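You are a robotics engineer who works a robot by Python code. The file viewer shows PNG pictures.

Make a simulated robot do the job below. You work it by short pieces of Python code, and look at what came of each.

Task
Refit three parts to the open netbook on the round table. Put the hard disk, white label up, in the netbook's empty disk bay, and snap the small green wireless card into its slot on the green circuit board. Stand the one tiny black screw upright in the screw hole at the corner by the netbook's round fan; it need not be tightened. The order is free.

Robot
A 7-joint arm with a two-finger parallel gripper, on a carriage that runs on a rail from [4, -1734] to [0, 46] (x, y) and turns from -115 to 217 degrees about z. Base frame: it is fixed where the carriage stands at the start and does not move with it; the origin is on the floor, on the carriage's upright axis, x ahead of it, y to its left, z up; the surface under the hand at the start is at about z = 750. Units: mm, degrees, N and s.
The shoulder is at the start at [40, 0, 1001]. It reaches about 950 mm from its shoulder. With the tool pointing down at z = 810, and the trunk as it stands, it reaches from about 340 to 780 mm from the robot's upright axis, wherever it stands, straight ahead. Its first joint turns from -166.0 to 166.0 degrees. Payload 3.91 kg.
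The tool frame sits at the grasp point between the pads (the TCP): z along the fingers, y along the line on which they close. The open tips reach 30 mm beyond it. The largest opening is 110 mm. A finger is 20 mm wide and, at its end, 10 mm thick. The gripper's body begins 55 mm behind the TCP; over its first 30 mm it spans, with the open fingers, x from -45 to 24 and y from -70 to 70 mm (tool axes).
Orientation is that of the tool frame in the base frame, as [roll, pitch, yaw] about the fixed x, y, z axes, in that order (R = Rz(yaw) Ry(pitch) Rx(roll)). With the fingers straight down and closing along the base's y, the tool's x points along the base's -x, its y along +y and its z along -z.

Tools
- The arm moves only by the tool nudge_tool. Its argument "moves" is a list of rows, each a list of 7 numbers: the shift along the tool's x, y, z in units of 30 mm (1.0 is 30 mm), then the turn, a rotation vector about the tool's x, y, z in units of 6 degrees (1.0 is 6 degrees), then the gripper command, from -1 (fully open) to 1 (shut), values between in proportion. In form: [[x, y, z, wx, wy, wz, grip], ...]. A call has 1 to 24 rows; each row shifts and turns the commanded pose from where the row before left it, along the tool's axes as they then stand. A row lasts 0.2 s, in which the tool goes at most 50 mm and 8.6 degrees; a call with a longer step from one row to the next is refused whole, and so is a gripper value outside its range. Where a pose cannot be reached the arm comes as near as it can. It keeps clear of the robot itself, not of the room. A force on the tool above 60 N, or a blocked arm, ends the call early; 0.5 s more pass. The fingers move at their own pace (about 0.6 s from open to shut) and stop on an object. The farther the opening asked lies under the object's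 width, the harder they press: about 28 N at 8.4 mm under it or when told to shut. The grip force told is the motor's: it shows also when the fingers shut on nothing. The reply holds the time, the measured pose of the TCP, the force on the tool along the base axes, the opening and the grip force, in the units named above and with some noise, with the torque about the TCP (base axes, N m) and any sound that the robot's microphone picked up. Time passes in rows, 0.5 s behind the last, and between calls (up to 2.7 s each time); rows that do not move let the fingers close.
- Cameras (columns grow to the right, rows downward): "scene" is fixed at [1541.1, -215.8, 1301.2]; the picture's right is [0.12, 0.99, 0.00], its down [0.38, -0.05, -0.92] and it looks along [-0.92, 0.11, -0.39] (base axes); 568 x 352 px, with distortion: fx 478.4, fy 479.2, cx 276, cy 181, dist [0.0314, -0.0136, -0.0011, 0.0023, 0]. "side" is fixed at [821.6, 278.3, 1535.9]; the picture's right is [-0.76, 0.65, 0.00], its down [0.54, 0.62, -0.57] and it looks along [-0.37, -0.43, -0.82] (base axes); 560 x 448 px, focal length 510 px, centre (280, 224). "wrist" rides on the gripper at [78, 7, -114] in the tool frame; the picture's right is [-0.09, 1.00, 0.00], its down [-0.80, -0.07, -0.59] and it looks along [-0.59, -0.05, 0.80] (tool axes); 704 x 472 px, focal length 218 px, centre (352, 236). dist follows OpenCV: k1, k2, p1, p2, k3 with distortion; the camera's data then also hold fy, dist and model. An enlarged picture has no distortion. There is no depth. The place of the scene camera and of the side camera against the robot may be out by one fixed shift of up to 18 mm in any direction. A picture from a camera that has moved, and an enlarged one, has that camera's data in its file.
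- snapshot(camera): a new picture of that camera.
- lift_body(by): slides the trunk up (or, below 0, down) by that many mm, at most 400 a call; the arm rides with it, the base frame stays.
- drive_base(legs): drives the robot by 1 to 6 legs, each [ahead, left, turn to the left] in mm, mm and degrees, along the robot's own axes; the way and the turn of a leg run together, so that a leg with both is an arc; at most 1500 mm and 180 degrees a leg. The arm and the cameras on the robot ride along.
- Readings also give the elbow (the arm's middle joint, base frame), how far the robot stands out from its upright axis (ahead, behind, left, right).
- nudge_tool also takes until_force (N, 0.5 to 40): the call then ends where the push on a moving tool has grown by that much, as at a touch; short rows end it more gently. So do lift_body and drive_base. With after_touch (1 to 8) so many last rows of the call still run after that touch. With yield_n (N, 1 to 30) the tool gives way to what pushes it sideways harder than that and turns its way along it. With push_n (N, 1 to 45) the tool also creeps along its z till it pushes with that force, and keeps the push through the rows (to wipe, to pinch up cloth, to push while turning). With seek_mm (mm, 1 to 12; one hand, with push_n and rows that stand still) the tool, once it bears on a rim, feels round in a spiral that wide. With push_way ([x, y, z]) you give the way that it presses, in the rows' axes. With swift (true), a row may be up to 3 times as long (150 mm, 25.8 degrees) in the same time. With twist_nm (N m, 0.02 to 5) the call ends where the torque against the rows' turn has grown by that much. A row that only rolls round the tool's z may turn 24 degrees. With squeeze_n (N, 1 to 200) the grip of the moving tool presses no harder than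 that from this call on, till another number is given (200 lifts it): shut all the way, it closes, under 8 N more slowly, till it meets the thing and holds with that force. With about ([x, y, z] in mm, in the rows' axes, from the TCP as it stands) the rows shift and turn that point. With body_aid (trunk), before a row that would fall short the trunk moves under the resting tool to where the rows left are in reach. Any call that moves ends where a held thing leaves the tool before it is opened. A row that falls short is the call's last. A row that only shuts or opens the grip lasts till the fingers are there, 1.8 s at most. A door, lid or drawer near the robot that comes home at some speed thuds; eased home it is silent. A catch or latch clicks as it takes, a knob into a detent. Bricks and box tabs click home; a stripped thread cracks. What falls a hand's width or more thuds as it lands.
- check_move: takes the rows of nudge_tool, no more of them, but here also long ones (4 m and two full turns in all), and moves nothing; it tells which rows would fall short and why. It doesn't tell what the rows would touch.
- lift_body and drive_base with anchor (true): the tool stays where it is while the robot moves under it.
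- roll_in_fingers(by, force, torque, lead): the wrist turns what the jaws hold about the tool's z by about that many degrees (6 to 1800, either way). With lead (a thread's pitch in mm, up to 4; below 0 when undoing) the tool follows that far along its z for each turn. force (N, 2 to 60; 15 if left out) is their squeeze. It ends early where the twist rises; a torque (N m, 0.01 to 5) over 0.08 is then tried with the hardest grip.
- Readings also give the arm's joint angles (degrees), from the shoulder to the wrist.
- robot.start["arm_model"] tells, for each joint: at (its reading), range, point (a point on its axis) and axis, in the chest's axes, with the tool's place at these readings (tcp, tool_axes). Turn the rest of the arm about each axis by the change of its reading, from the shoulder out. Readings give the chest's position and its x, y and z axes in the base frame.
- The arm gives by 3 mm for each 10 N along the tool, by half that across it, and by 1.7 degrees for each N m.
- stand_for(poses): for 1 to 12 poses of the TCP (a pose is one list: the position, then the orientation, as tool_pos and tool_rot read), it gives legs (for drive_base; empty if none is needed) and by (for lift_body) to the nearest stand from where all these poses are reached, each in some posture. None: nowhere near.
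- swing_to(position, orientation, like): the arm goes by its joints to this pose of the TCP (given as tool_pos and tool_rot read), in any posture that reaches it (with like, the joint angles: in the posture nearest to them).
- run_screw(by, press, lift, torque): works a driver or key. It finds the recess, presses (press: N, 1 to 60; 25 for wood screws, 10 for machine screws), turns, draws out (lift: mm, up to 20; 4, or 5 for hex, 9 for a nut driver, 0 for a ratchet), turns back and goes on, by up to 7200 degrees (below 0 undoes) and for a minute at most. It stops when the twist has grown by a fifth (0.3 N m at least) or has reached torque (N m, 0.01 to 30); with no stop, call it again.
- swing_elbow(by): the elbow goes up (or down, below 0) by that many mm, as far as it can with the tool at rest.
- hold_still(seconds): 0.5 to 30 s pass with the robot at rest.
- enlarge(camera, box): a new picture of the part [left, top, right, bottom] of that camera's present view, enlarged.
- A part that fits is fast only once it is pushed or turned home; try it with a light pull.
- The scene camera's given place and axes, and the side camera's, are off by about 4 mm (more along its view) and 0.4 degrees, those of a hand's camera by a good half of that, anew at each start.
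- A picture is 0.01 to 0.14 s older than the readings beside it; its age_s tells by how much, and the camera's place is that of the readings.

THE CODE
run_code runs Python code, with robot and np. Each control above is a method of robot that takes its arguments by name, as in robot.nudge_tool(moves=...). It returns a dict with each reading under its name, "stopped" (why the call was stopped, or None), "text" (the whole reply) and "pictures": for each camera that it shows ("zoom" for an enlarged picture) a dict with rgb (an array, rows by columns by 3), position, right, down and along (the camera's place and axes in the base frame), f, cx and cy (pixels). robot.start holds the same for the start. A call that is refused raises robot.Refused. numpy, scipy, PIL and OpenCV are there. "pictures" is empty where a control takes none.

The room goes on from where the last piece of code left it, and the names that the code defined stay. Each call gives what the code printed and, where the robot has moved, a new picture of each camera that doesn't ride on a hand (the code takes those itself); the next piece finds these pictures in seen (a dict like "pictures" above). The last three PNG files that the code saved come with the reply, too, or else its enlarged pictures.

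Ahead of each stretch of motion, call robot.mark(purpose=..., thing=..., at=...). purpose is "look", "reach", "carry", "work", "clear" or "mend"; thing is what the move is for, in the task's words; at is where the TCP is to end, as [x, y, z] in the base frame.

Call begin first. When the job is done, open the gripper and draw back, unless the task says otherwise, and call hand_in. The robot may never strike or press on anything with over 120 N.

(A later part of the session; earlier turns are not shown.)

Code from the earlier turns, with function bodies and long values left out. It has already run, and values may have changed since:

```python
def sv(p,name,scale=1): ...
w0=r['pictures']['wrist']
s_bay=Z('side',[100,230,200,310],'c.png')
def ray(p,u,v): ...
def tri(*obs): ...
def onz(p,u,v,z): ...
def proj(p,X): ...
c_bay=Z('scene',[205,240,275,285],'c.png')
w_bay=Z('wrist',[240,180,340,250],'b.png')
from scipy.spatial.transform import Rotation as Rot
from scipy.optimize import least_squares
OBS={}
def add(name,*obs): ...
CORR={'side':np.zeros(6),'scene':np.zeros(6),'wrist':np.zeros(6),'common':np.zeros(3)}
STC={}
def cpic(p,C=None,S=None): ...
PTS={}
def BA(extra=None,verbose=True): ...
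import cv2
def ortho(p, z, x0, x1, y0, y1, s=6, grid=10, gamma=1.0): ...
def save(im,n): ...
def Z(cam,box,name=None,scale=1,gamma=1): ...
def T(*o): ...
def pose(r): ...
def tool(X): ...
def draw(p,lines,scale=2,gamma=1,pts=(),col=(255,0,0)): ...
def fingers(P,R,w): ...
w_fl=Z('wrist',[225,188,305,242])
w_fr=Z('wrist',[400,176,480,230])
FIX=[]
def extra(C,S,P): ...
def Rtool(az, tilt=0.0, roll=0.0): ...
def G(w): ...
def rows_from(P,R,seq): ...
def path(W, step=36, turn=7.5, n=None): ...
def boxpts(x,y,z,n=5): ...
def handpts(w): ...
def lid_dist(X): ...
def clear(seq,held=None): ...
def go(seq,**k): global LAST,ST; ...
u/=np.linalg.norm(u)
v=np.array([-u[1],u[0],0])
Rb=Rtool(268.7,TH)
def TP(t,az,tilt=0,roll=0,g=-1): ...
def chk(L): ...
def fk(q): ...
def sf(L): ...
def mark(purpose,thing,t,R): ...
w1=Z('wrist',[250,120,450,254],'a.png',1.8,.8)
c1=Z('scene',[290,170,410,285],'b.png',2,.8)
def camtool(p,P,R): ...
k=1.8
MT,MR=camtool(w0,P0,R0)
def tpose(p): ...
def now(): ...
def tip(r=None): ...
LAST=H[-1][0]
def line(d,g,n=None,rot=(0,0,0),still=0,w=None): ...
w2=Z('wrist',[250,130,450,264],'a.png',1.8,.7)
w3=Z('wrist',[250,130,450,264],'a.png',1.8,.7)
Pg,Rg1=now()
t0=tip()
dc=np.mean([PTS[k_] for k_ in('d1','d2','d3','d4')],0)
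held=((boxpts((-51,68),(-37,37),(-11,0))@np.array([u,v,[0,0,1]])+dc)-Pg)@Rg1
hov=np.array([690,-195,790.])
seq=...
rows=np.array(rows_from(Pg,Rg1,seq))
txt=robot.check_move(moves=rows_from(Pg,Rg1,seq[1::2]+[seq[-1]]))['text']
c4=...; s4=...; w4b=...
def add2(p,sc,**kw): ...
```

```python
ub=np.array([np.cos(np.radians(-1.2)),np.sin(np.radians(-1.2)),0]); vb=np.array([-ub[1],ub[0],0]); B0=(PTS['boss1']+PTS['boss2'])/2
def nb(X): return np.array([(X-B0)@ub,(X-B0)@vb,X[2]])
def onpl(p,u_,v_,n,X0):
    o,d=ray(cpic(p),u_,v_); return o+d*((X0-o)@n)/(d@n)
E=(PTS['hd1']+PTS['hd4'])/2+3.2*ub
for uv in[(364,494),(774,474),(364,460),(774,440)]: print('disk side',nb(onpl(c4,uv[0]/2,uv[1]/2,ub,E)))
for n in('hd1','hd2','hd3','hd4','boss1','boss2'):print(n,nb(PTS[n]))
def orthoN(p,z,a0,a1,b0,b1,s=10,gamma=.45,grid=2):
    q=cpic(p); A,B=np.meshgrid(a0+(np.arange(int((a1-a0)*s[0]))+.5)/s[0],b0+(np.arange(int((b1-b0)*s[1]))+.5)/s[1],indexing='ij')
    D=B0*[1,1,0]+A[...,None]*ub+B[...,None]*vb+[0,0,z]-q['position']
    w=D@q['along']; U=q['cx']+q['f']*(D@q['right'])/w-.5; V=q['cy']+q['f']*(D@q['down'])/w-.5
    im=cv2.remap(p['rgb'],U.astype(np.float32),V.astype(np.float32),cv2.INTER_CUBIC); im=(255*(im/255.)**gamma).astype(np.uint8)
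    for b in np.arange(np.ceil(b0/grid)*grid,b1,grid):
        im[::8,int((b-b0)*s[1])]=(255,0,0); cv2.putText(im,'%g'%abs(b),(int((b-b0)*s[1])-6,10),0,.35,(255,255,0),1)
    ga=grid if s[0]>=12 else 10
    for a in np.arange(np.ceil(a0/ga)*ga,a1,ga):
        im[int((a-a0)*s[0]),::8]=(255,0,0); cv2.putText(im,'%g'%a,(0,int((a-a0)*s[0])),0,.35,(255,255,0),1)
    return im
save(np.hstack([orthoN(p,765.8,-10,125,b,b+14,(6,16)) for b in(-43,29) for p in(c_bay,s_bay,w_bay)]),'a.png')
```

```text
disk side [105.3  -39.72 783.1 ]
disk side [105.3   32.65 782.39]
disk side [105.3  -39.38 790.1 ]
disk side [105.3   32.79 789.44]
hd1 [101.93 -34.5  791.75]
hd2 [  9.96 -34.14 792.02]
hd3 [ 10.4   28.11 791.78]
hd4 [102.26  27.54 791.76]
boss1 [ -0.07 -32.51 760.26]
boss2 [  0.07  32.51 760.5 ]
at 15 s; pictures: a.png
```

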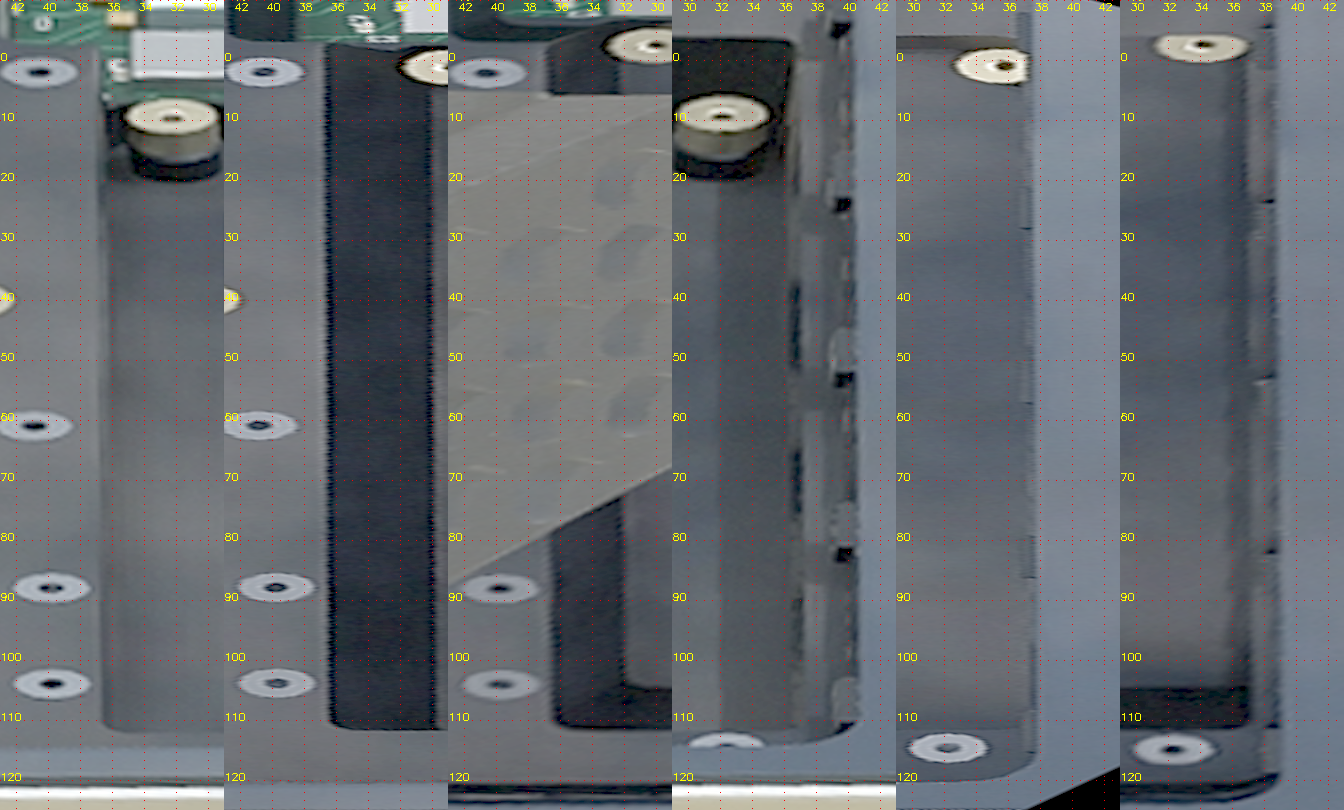

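```python
HP={n:PTS[n].copy() for n in('hd1','hd2','hd3','hd4','hhub','hm1','hm2')}; P4,R4=now()
go(line(1.6*ub+3.25*vb+[0,0,-13.5],1,n=3,rot=(0,0,.45),w=[1,1,.5],still=1))
P,R=now(); pr={n:P+R@R4.T@(X-P4) for n,X in HP.items()}
for n in pr: print(n,nb(pr[n]))
w5=Z('wrist',[235,100,465,254]); c5=Z('scene',[205,232,267,284]); s5=Z('side',[105,225,205,305])
def refine(p,X,pref,Xref,n=(0,0,1),rad=3.0,s=10,search=2.0):
    # match a planar patch round Xref in pref to p near X; returns pixel in p
    def patch(pp,C,r):
        q=cpic(pp); a=np.arange(-int(r*s),int(r*s)+1)/s; A,B=np.meshgrid(a,a,indexing='ij'); D=C+np.stack([A,B,0*A],-1)-q['position']; w=D@q['along']
        return cv2.remap(pp['rgb'],(q['cx']+q['f']*(D@q['right'])/w-.5).astype(np.float32),(q['cy']+q['f']*(D@q['down'])/w-.5).astype(np.float32),cv2.INTER_CUBIC).astype(np.float32).mean(2)
    m=cv2.matchTemplate(patch(p,X,rad+search),patch(pref,Xref,rad),cv2.TM_CCOEFF_NORMED); i,j=np.unravel_index(m.argmax(),m.shape)
    d=np.array([i-(m.shape[0]-1)/2,j-(m.shape[1]-1)/2,0])/s
    return proj(cpic(p),X+d),d,round(float(m.max()),2)
for n in pr:
    if n in('hhub','hd3','hd4'): print(n,[refine(a,pr[n],b,HP[n],rad=6 if n=='hhub' else 3)[1:] for a,b in((c5,c4),(s5,s4),(w5,w4b))])
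for n in('ra','rbrass','rc'): print(n,refine(w5,PTS[n],w4b,PTS[n])[1:])
save(draw(c5,[],2,.55,pr.values()),'a.png');save(draw(s5,[],2,.55,pr.values()),'b.png');save(draw(w5,[],2,.55,list(pr.values())+[PTS[n] for n in('ra','rb','rbrass','rc','rd')]),'c.png')
```

```text
clock: 16.6
tool_pos: [691.7, -204.4, 804.5]
tool_rot: [-179.8, 21.1, -90.9]
wrist_force: [-0.4, -0.2, -0.8]
wrist_torque: [0.02, -0.02, -0.01]
grip_width: 106.6
grasp_force: 27.8
joint angles: [36.1, 70.5, 33.9, 48.5, -12.5, 72.9, -105.8]
elbow: [352.2, -201.4, 1097.7]
joints allow a turn about the tool's z of: [300.0, -80.0]
trunk travel left (down, up): [-446.0, 144.0]
robot x, y, heading: [-0.0, -1.1, -0.1]
stands out: [759.0, 209.0, 256.0, 1944.0]
chest position: [1.0, -0.5, 1001.3]
chest axes: [[1.0, 0.0, -0.0001], [0.0, 1.0, 0.0], [0.0001, 0.0, 1.0]]
tip [ 692.22 -193.73  776.8 ]
hd1 [103.58 -30.87 779.75]
hd2 [ 11.61 -31.36 779.82]
hd3 [ 11.47  30.89 779.38]
hd4 [103.33  31.18 779.56]
hhub [ 51.2    0.47 779.59]
hm1 [ 60.56 -32.64 779.91]
hm2 [ 60.21  32.26 779.38]
hd3 [(array([ 1.4, -0.6,  0. ]), 0.76), (array([-0.4,  0.4,  0. ]), 0.82), (array([0.4, 0.1, 0. ]), 0.98)]
hd4 [(array([ 1.5, -0.8,  0. ]), 0.96), (array([-0.4,  0.3,  0. ]), 0.96), (array([0.4, 0. , 0. ]), 0.98)]
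hhub [(array([ 1.5, -0.6,  0. ]), 1.0), (array([-0.5,  0.5,  0. ]), 0.99), (array([0.4, 0. , 0. ]), 1.0)]
ra (array([0.6, 1.5, 0. ]), 0.85)
rbrass (array([1.1, 1.7, 0. ]), 0.66)
rc (array([2. , 1.8, 0. ]), 0.75)
at 17 s; pictures: scene, side, a.png, b.png, c.png
```

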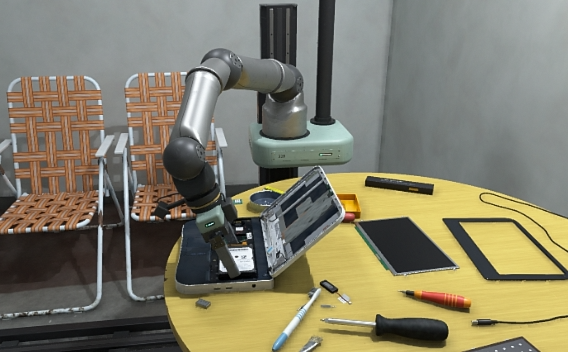

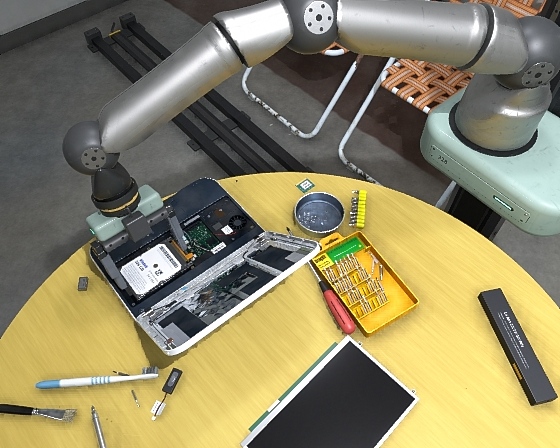

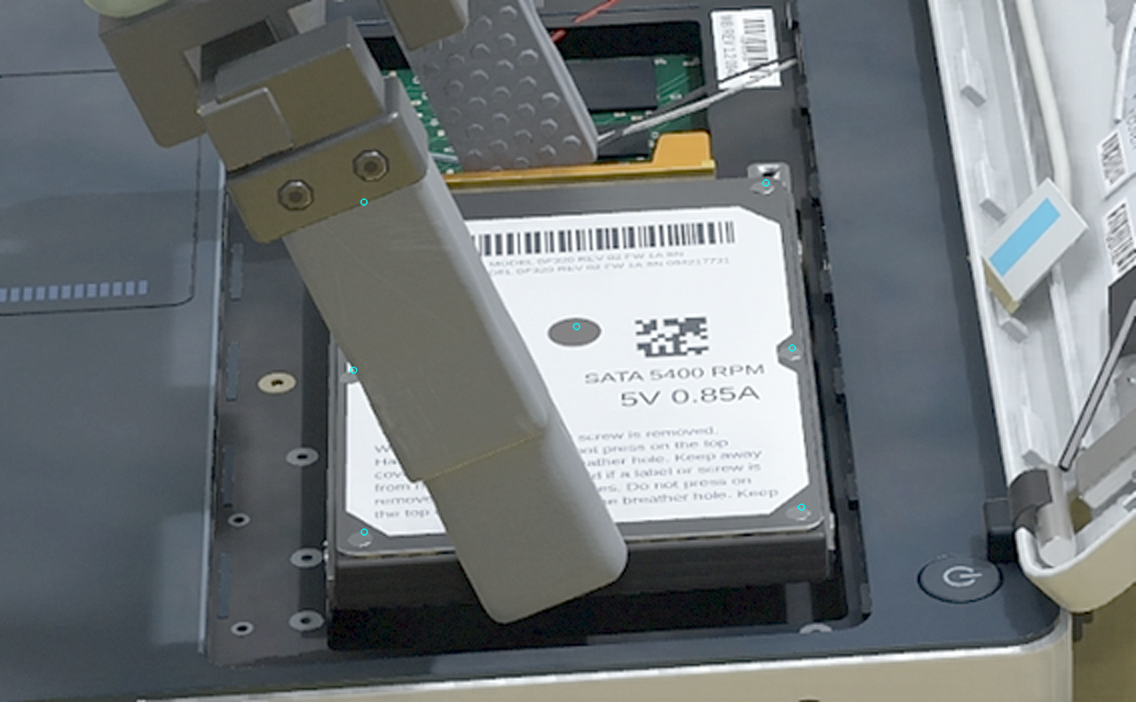

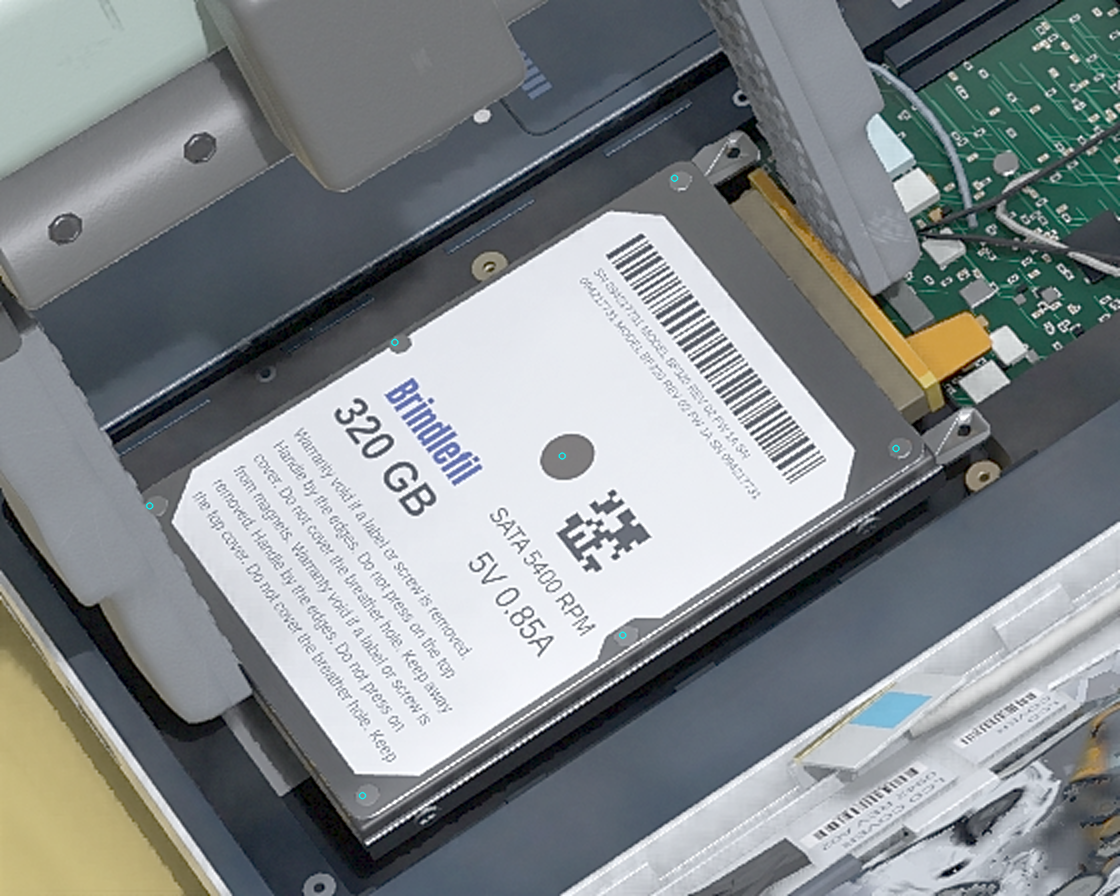

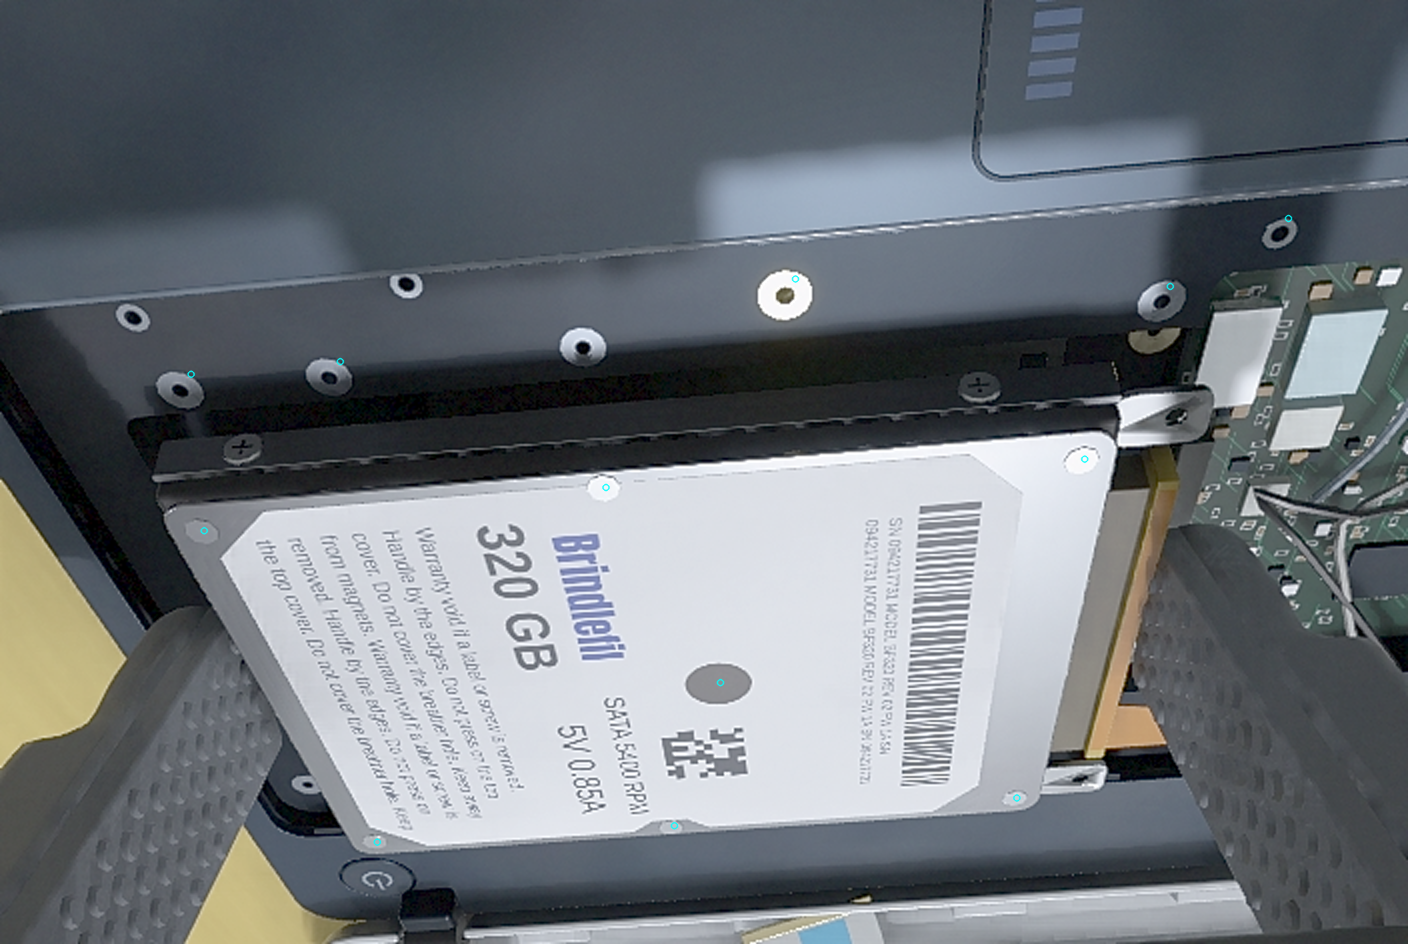

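```python
print(STC)
RD={0:([523.9,-35.5,1075.5],[179.9,0,179.9],w0),1:([672.7,48,804.9],[-179.7,21,75.9],w1),2:([670.4,41.1,782.2],[-179.7,21,75.9],w2),3:([670.5,41.1,782.4],[-179.7,21,75.9],w3),5:([689.9,-208.2,818],[-179.8,21.1,-91.4],w4b),6:([691.7,-204.4,804.5],[-179.8,21.1,-90.9],w5)}
for s,(a,b,p) in RD.items():
    t,r=camtool(p,*pose({'tool_pos':a,'tool_rot':b})); print(s,p['st'],t,Rot.from_matrix(r@MR.T).as_rotvec(degrees=True))
for n in('hhub','hd3','hd4','hd1'):
    o=[(a,*refine(a,pr[n],b,HP[n],rad=6 if n=='hhub' else 3)[0]) for a,b in((c5,c4),(s5,s4))]
    X,e=tri(*[(cpic(p),u_,v_) for p,u_,v_ in o]); print(n,nb(X),e,nb(X)-nb(HP[n]))
```

```text
{0: array([ 0.01,  0.01, -0.05, -0.  ,  0.01, -0.02]), 1: array([ 0.17, -0.11,  0.05, -0.01, -0.01,  0.03]), 2: array([-0.02,  0.35,  0.05,  0.02,  0.  , -0.01]), 5: array([-0.2 , -0.07,  0.05, -0.01,  0.  ,  0.07])}
0 0 [  76.71    7.16 -113.69] [-0.  0. -0.]
1 1 [  78.89    6.39 -112.15] [-0.1  -0.31  0.32]
2 2 [  77.74    7.43 -113.86] [ 0.01 -0.15  0.24]
3 3 [  77.8     7.4  -113.99] [ 0.01 -0.14  0.23]
5 5 [  76.8     6.87 -112.41] [-0.03 -0.1   0.19]
6 6 [  76.49    7.24 -114.11] [0.07 0.09 0.11]
hhub [ 50.41  -0.02 778.2 ] [0.07, 0.07] [  0.57   2.65 -13.61]
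hd3 [ 10.76  30.45 778.1 ] [0.06, 0.06] [  0.36   2.35 -13.68]
hd4 [102.78  30.58 778.2 ] [0.07, 0.07] [  0.52   3.04 -13.56]
hd1 [102.78 -31.43 778.1 ] [0.11, 0.11] [  0.84   3.07 -13.65]
at 17 s; pictures: none, as the robot has not moved
```

```python
import inspect
def BA(extra=None,verbose=True,show=None):
    from scipy.sparse import lil_matrix
    names=[n for n in OBS if len(OBS[n])>=2]
    sts=sorted({o[0]['st'] for n in names for o in OBS[n] if o[0]['cam']=='wrist'})
    x0=np.concatenate([CORR['side'],CORR['scene'],CORR['wrist'],CORR['common']]+[STC.get(s,np.zeros(6)) for s in sts]+[PTS[n] if n in PTS else tri(*[(cpic(o[0]),o[1],o[2]) for o in OBS[n]])[0] for n in names])
    k=21+6*len(sts); byp={}
    for i,n in enumerate(names):
        for p,u,v in OBS[n]: byp.setdefault(id(p),[p,[],[]]); byp[id(p)][1].append(i); byp[id(p)][2].append((u,v))
    def un(x): return {'side':x[:6],'scene':x[6:12],'wrist':x[12:18],'common':x[18:21]},{s:x[21+6*i:27+6*i] for i,s in enumerate(sts)},x[k:].reshape(-1,3)
    def res(x,rep=False):
        C,S,P=un(x);out=[]
        for p,ii,uv in byp.values():
            e=proj(cpic(p,C,S),P[ii]).T-uv; out.append(e.ravel()/.6)
            if rep:
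                for i,ee in zip(ii,e):
                    if np.linalg.norm(ee)>1.5: print('  big',names[i],p['cam'],p.get('st'),ee)
        for c in('side','scene'): out.append(C[c]/[3,3,6,.4,.4,.4])
        out.append(C['wrist']/[2,2,2,.25,.25,.25]); out.append(C['common']/9)
        for s in sts: out.append(S[s]/[.8,.8,.8,.15,.15,.15])
        if extra: out.append(np.array(extra(C,S,dict(zip(names,P)))))
        return np.concatenate(out)
    r=least_squares(res,x0,loss='soft_l1',f_scale=2)
    C,S,P=un(r.x);CORR.update(C);STC.update(S);PTS.update(dict(zip(names,P)))
    if verbose:
        res(r.x,True); print('cost',r.cost,{k_:v.round(2) for k_,v in C.items()}); print(S)
        for n in (show or []): print(n,PTS[n])
# finger corners fix the camera against the tool (own pose, apart from the given camera places)
FC=[(w_fl,(9.5,-55,30),(655,154)),(w_fl,(-9.5,-55,30),(762,465)),(w_fr,(9.5,55,30),(353,146)),(w_fr,(-9.5,55,30),(313,478))]
MT0=np.mean([camtool(p,*pose({'tool_pos':a,'tool_rot':b}))[0] for a,b,p in RD.values()],0); MT0=np.array([77.6,7.0,-113.6])
MR0=Rot.from_matrix([camtool(p,*pose({'tool_pos':a,'tool_rot':b}))[1] for a,b,p in RD.values()]).mean().as_matrix()
def tpic(p):
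    q=dict(p); q.update(position=MT0,right=MR0[:,0],down=MR0[:,1],along=MR0[:,2],st=None); return q
def tpose(p):
    Rc=np.array([p['right'],p['down'],p['along']]).T; R=Rot.from_matrix(Rc@MR0.T).as_matrix(); return p['position']-R@MT0,R
Pr1,Rr1=pose({'tool_pos':RD[1][0],'tool_rot':RD[1][1]})
FIX=[(tpic(p),np.array(v_,float),uv[0]/1.6,uv[1]/1.6,2.) for p,v_,uv in FC]+[(p,X,a,b,2.5) for p,X,a,b,sg in FIX[4:7]]+[(c1,Pr1+Rr1@np.array((9.7,-55,30)),555/2,398/2,2.),(c1,Pr1+Rr1@np.array((-9.7,-55,30)),505/2,376/2,2.)]
DECK=['ra','rb','rc','rd','re','rf','rg','rh','ri','rj','rk','rbrass','hole']
def extra(C,S,P):
    out=[]
    for p,X,u_,v_,sg in FIX: out.extend((proj(cpic(p,C,{}),X)-[u_,v_])/sg)
    zz=np.array([P[n][2] for n in DECK]); out.extend((zz-zz.mean())/.1)
    return out
add2(w5,2,ra=(1161.5,301),rb=(1279.5,233.5),rbrass=(785,295),rc=(179.5,390.5),rd=(329.5,377.5),ri=(582.5,347),rj=(406.5,284.5),rk=(132.5,317.5),
     gd1=(201,531),gd2=(1081,460),gd3=(1014,798),gd4=(374,842),ghub=(719,683),gm1=(603,488),gm2=(672,827))
add2(c5,2,rbrass=(277,382.5),ri=(302,456.5),rj=(239,520),rd=(306,557),rc=(305.5,620.5),rk=(242,628.5),gd1=(359,539),gd4=(798,513),gd3=(764,188),ghub=(574,331.5),gm2=(789,353))
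add2(s5,2,rbrass=(489.5,266.5),rj=(266,374),re=(319,887),boss2=(983,477),gd1=(155,506),gd2=(681,180),gd3=(902,448),gd4=(368,795),ghub=(567.5,456.5),gm1=(400,342),gm2=(628,635))
BA(extra,show=['boss1','boss2','hole','card1','dhub'])
B0=(PTS['boss1']+PTS['boss2'])/2
for n in('gd1','gd2','gd3','gd4','ra','rc','re','boss1'):print(n,nb(PTS[n]))
def now(): return pose(LAST)
save(np.hstack([orthoN(p,PTS['ra'][2],-10,125,b,b+14,(6,16)) for b in(-43,29) for p in(c_bay,s_bay,w_bay)]),'a.png')
```

```text
big fan scene None [1.26 0.92]
  big he1 side None [-1.51  1.84]
cost 74.08674323230429 {'side': array([-2.6 , -0.77,  6.57,  0.22,  0.01, -0.31]), 'scene': array([ 3.04, -0.71,  9.5 ,  0.11, -0.16,  0.22]), 'wrist': array([ 2.68,  0.8 ,  0.5 ,  0.18,  0.02, -0.01]), 'common': array([-7.56,  2.57, -8.03])}
{0: array([ 0.08,  0.27, -0.34, -0.06,  0.08, -0.06]), 1: array([ 0.34,  0.14,  0.68, -0.01,  0.07,  0.02]), 2: array([-0.06,  1.04,  0.97, -0.02, -0.01,  0.01]), 5: array([-0.34, -0.44,  1.  , -0.05, -0.04,  0.14]), 6: array([-0.93, -0.97, -0.61, -0.01,  0.14,  0.05])}
boss1 [ 637.14 -220.38  761.26]
boss2 [ 638.67 -155.68  761.35]
hole [ 510.26 -152.86  766.8 ]
card1 [ 376.62 -159.65  748.86]
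dhub [668.7   25.64 757.53]
gd1 [102.33 -31.37 779.11]
gd2 [ 10.67 -31.43 779.  ]
gd3 [ 10.53  30.46 778.7 ]
gd4 [102.17  30.53 778.88]
ra [  1.94 -40.41 766.84]
rc [103.46 -39.62 766.83]
re [114.16  32.1  766.9 ]
boss1 [ -0.09 -32.36 761.26]
at 17 s; pictures: a.png
```

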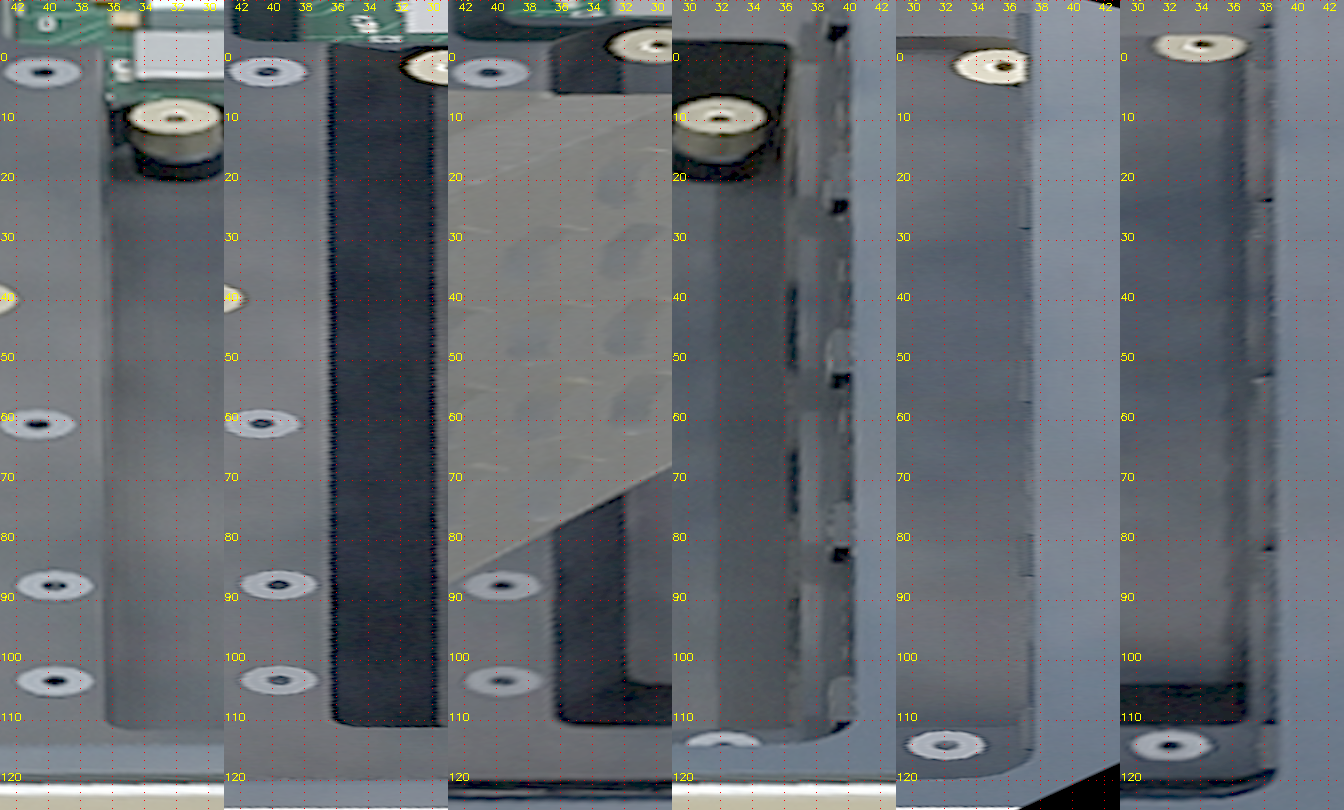

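```python
def steps(L,g,rot=None):
    P,R=now(); out=[]; c=np.zeros(3)
    for i,d in enumerate(L):
        c=c+np.array(d,float); out.append((P+c,R,g[i] if hasattr(g,'__len__') else g))
    return out
go(steps([0.8*ub+0.45*vb+[0,0,-.5]]+[[0,0,-1]]*8,1),until_force=3)
w6=Z('wrist',[235,100,465,254],'c.png',2,.55); c6=Z('scene',[205,232,267,284],'a.png',2,.55); s6=Z('side',[105,225,205,305],'b.png',2,.55)
dz=LAST['tool_pos'][2]-804.5
for n in('ghub','gd3','gd4','gd1'):
    o=[(a,*refine(a,PTS[n]+[0.5,.4,dz],b,PTS[n],rad=6 if n=='ghub' else 3,search=3)[0]) for a,b in((c6,c5),(s6,s5))]
    X,e=tri(*[(cpic(p),u_,v_) for p,u_,v_ in o]); print(n,nb(X),e)
```

```text
clock: 19.0
tool_pos: [692.3, -204.0, 798.3]
tool_rot: [-179.6, 21.1, -90.8]
wrist_force: [-0.5, 0.4, 0.5]
wrist_torque: [0.01, -0.08, 0.05]
grip_width: 106.6
grasp_force: 28.3
joint angles: [36.0, 71.0, 33.8, 48.3, -12.5, 72.5, -106.0]
elbow: [352.7, -201.4, 1093.5]
joints allow a turn about the tool's z of: [300.0, -70.0]
trunk travel left (down, up): [-446.0, 144.0]
robot x, y, heading: [-0.0, -1.1, -0.1]
stands out: [760.0, 209.0, 256.0, 1944.0]
chest position: [0.9, -0.5, 1001.3]
chest axes: [[1.0, 0.0, 0.0001], [0.0, 1.0, 0.0], [-0.0001, 0.0, 1.0]]
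stopped in row 9: the force on the tool changed by as much as was asked; the commanded pose now lies on the row's line, as far along as the tool got
tip [ 692.66 -193.2   770.31]
ghub [ 51.    0.6 773.4] [0.02, 0.02]
gd3 [ 11.45  30.98 773.1 ] [0.02, 0.02]
gd4 [103.17  31.1  773.5 ] [0.0, 0.0]
gd1 [103.27 -30.82 773.7 ] [0.12, 0.12]
at 19 s; pictures: scene, side, c.png, a.png, b.png
```

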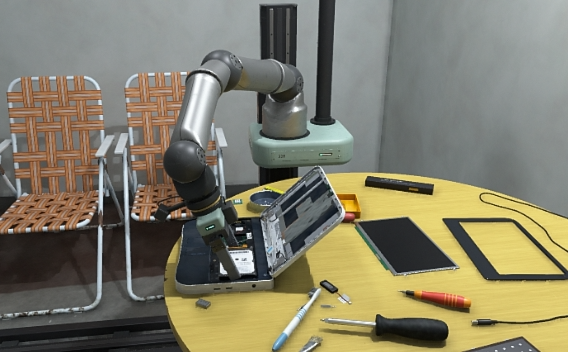

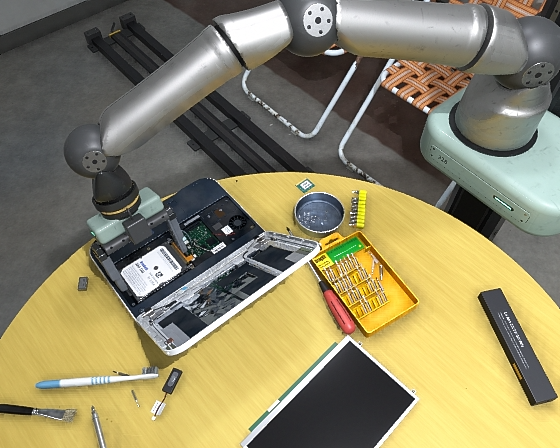

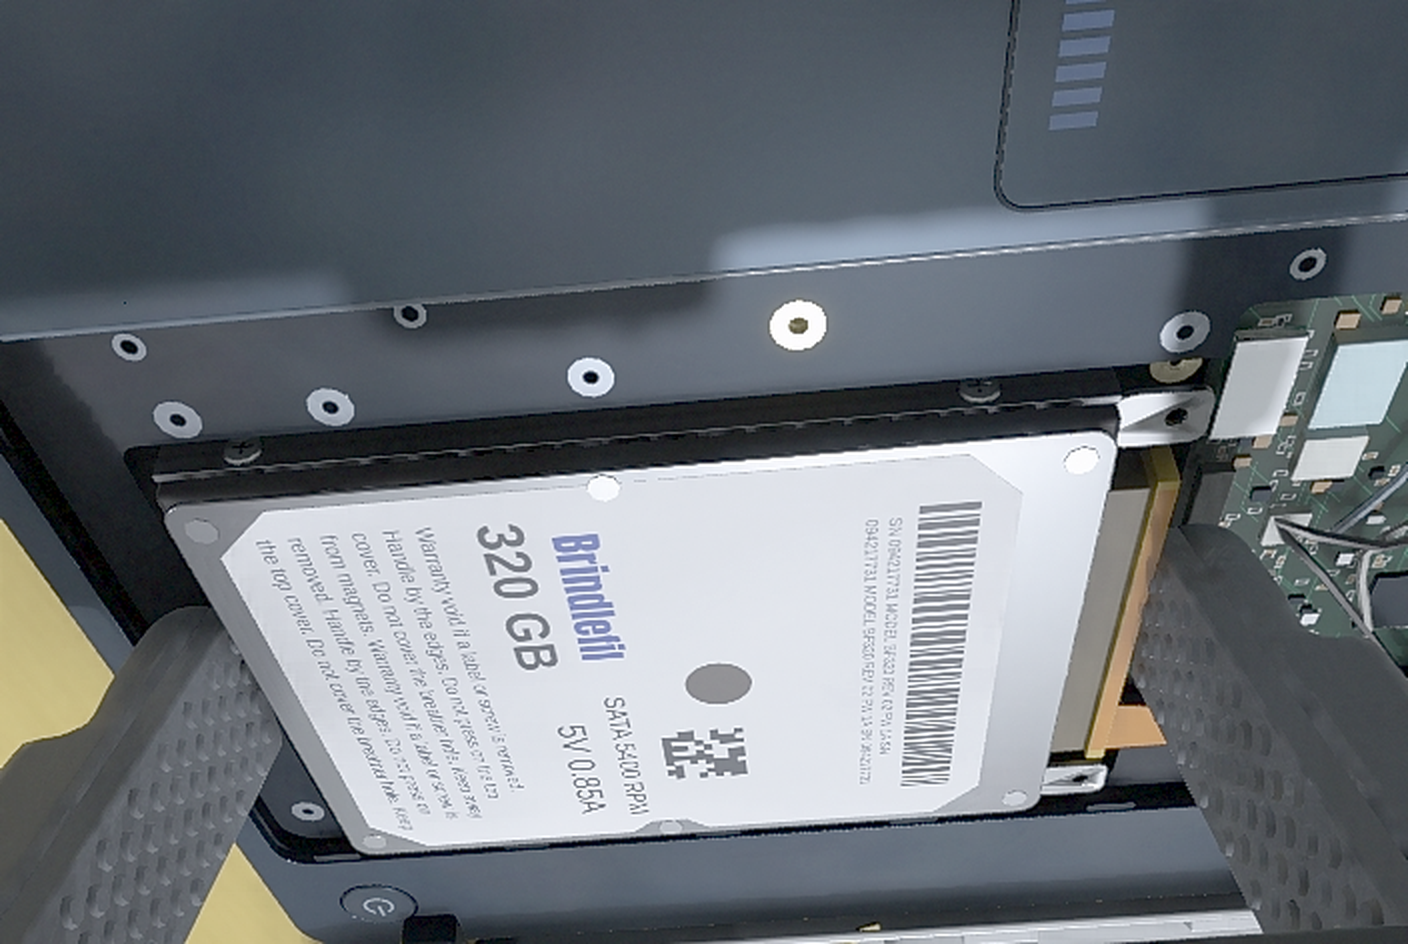

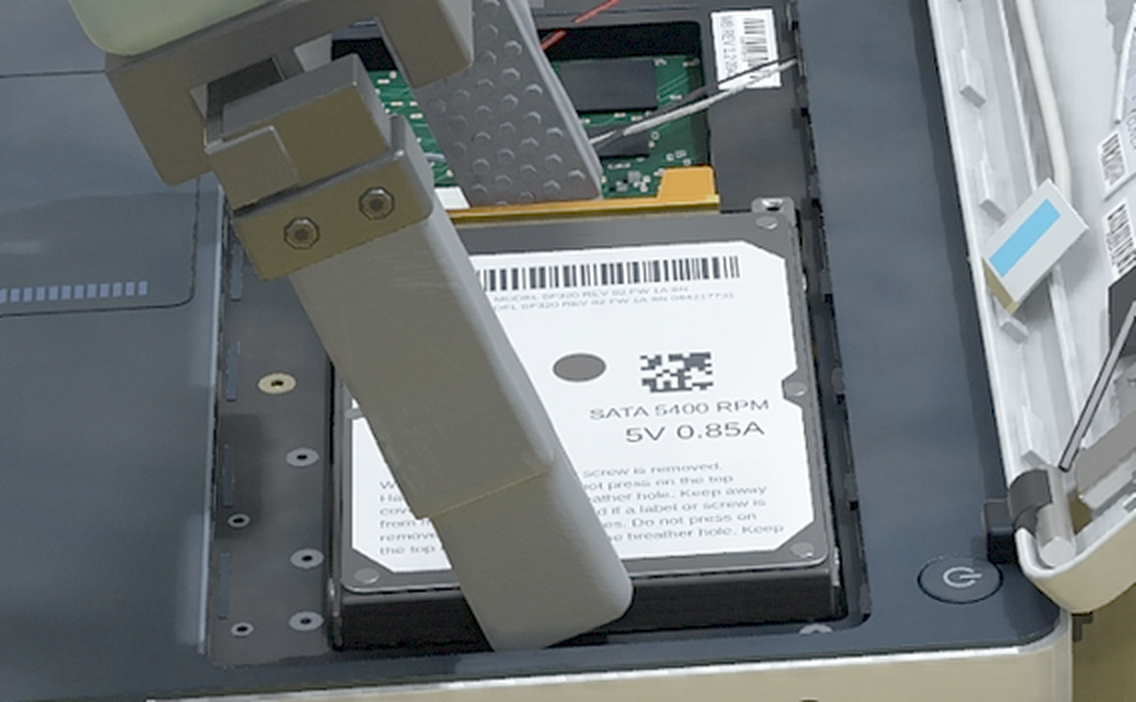

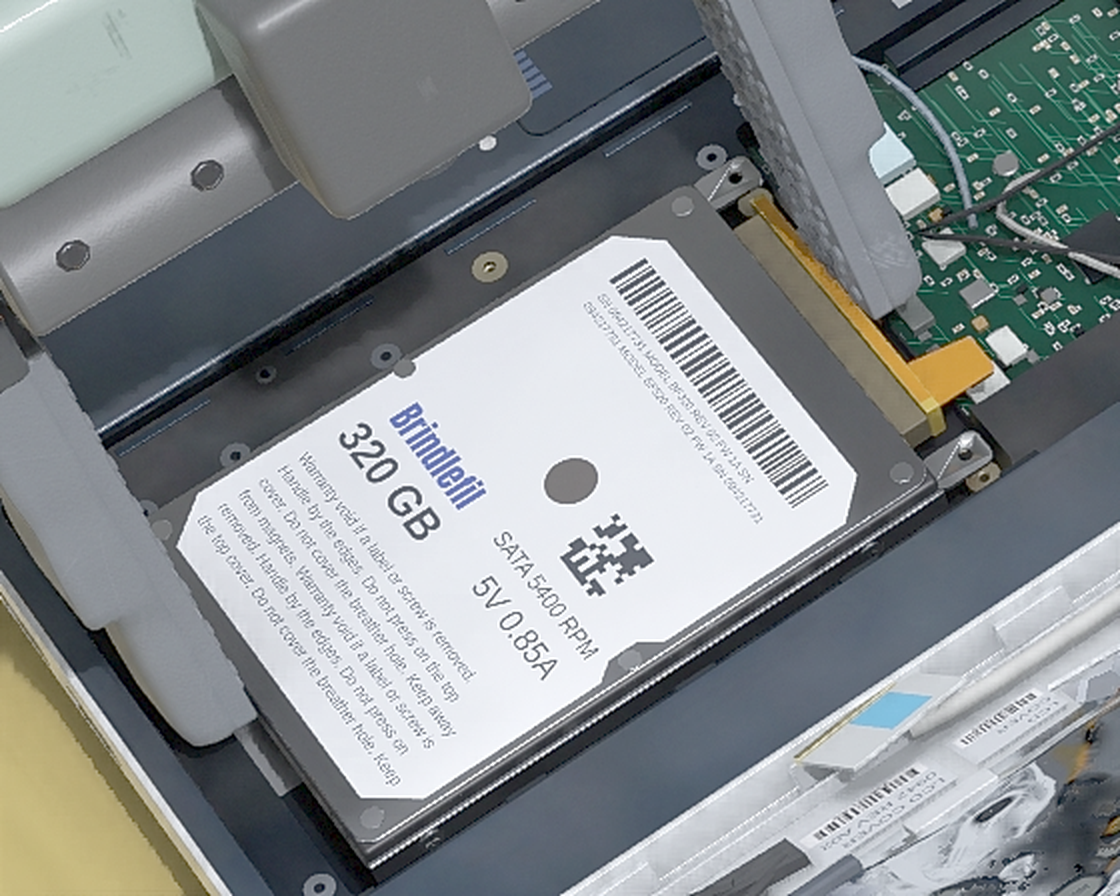

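```python
P,R=now(); mark('clear','hard disk',tip()+[0,0,3],R)
go(steps([[0,0,0],[0,0,0],[0,0,3]],-1))
w7=Z('wrist',[235,100,465,254],'c.png',2,.55); c7=Z('scene',[205,232,267,284],'a.png',2,.55); s7=Z('side',[105,225,205,305],'b.png',2,.55)
for n in('ghub','gd3','gd4','gd1'):
    o=[(a,*refine(a,PTS[n]+[0.8,.5,-13],b,PTS[n],rad=6 if n=='ghub' else 3,search=4)[0]) for a,b in((c7,c5),(s7,s5))]
    X,e=tri(*[(cpic(p),u_,v_) for p,u_,v_ in o]); print(n,nb(X),e)
print(PTS['f1'])
```

```text
clock: 20.0
tool_pos: [691.5, -202.6, 802.6]
tool_rot: [-179.6, 21.1, -90.8]
wrist_force: [0.5, 0.2, -0.2]
wrist_torque: [-0.02, -0.04, 0.0]
grip_width: 109.9
grasp_force: 0.0
joint angles: [36.0, 70.7, 33.9, 48.3, -12.5, 72.7, -105.9]
elbow: [351.6, -199.0, 1096.6]
joints allow a turn about the tool's z of: [300.0, -70.0]
trunk travel left (down, up): [-446.0, 144.0]
robot x, y, heading: [-0.0, -1.1, -0.1]
stands out: [762.0, 209.0, 256.0, 1944.0]
chest position: [0.9, -0.5, 1001.3]
chest axes: [[1.0, 0.0, 0.0], [0.0, 1.0, 0.0], [0.0, 0.0, 1.0]]
tip [ 691.86 -191.8   774.61]
ghub [ 51.1   0.6 765.6] [0.04, 0.04]
gd3 [ 11.56  30.68 765.2 ] [0.0, 0.0]
gd4 [103.27  31.   765.6 ] [0.03, 0.03]
gd1 [104.45 -30.29 765.9 ] [0.6, 0.6]
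[ 645.13 -217.01  756.21]
at 20 s; pictures: scene, side, c.png, a.png, b.png
```

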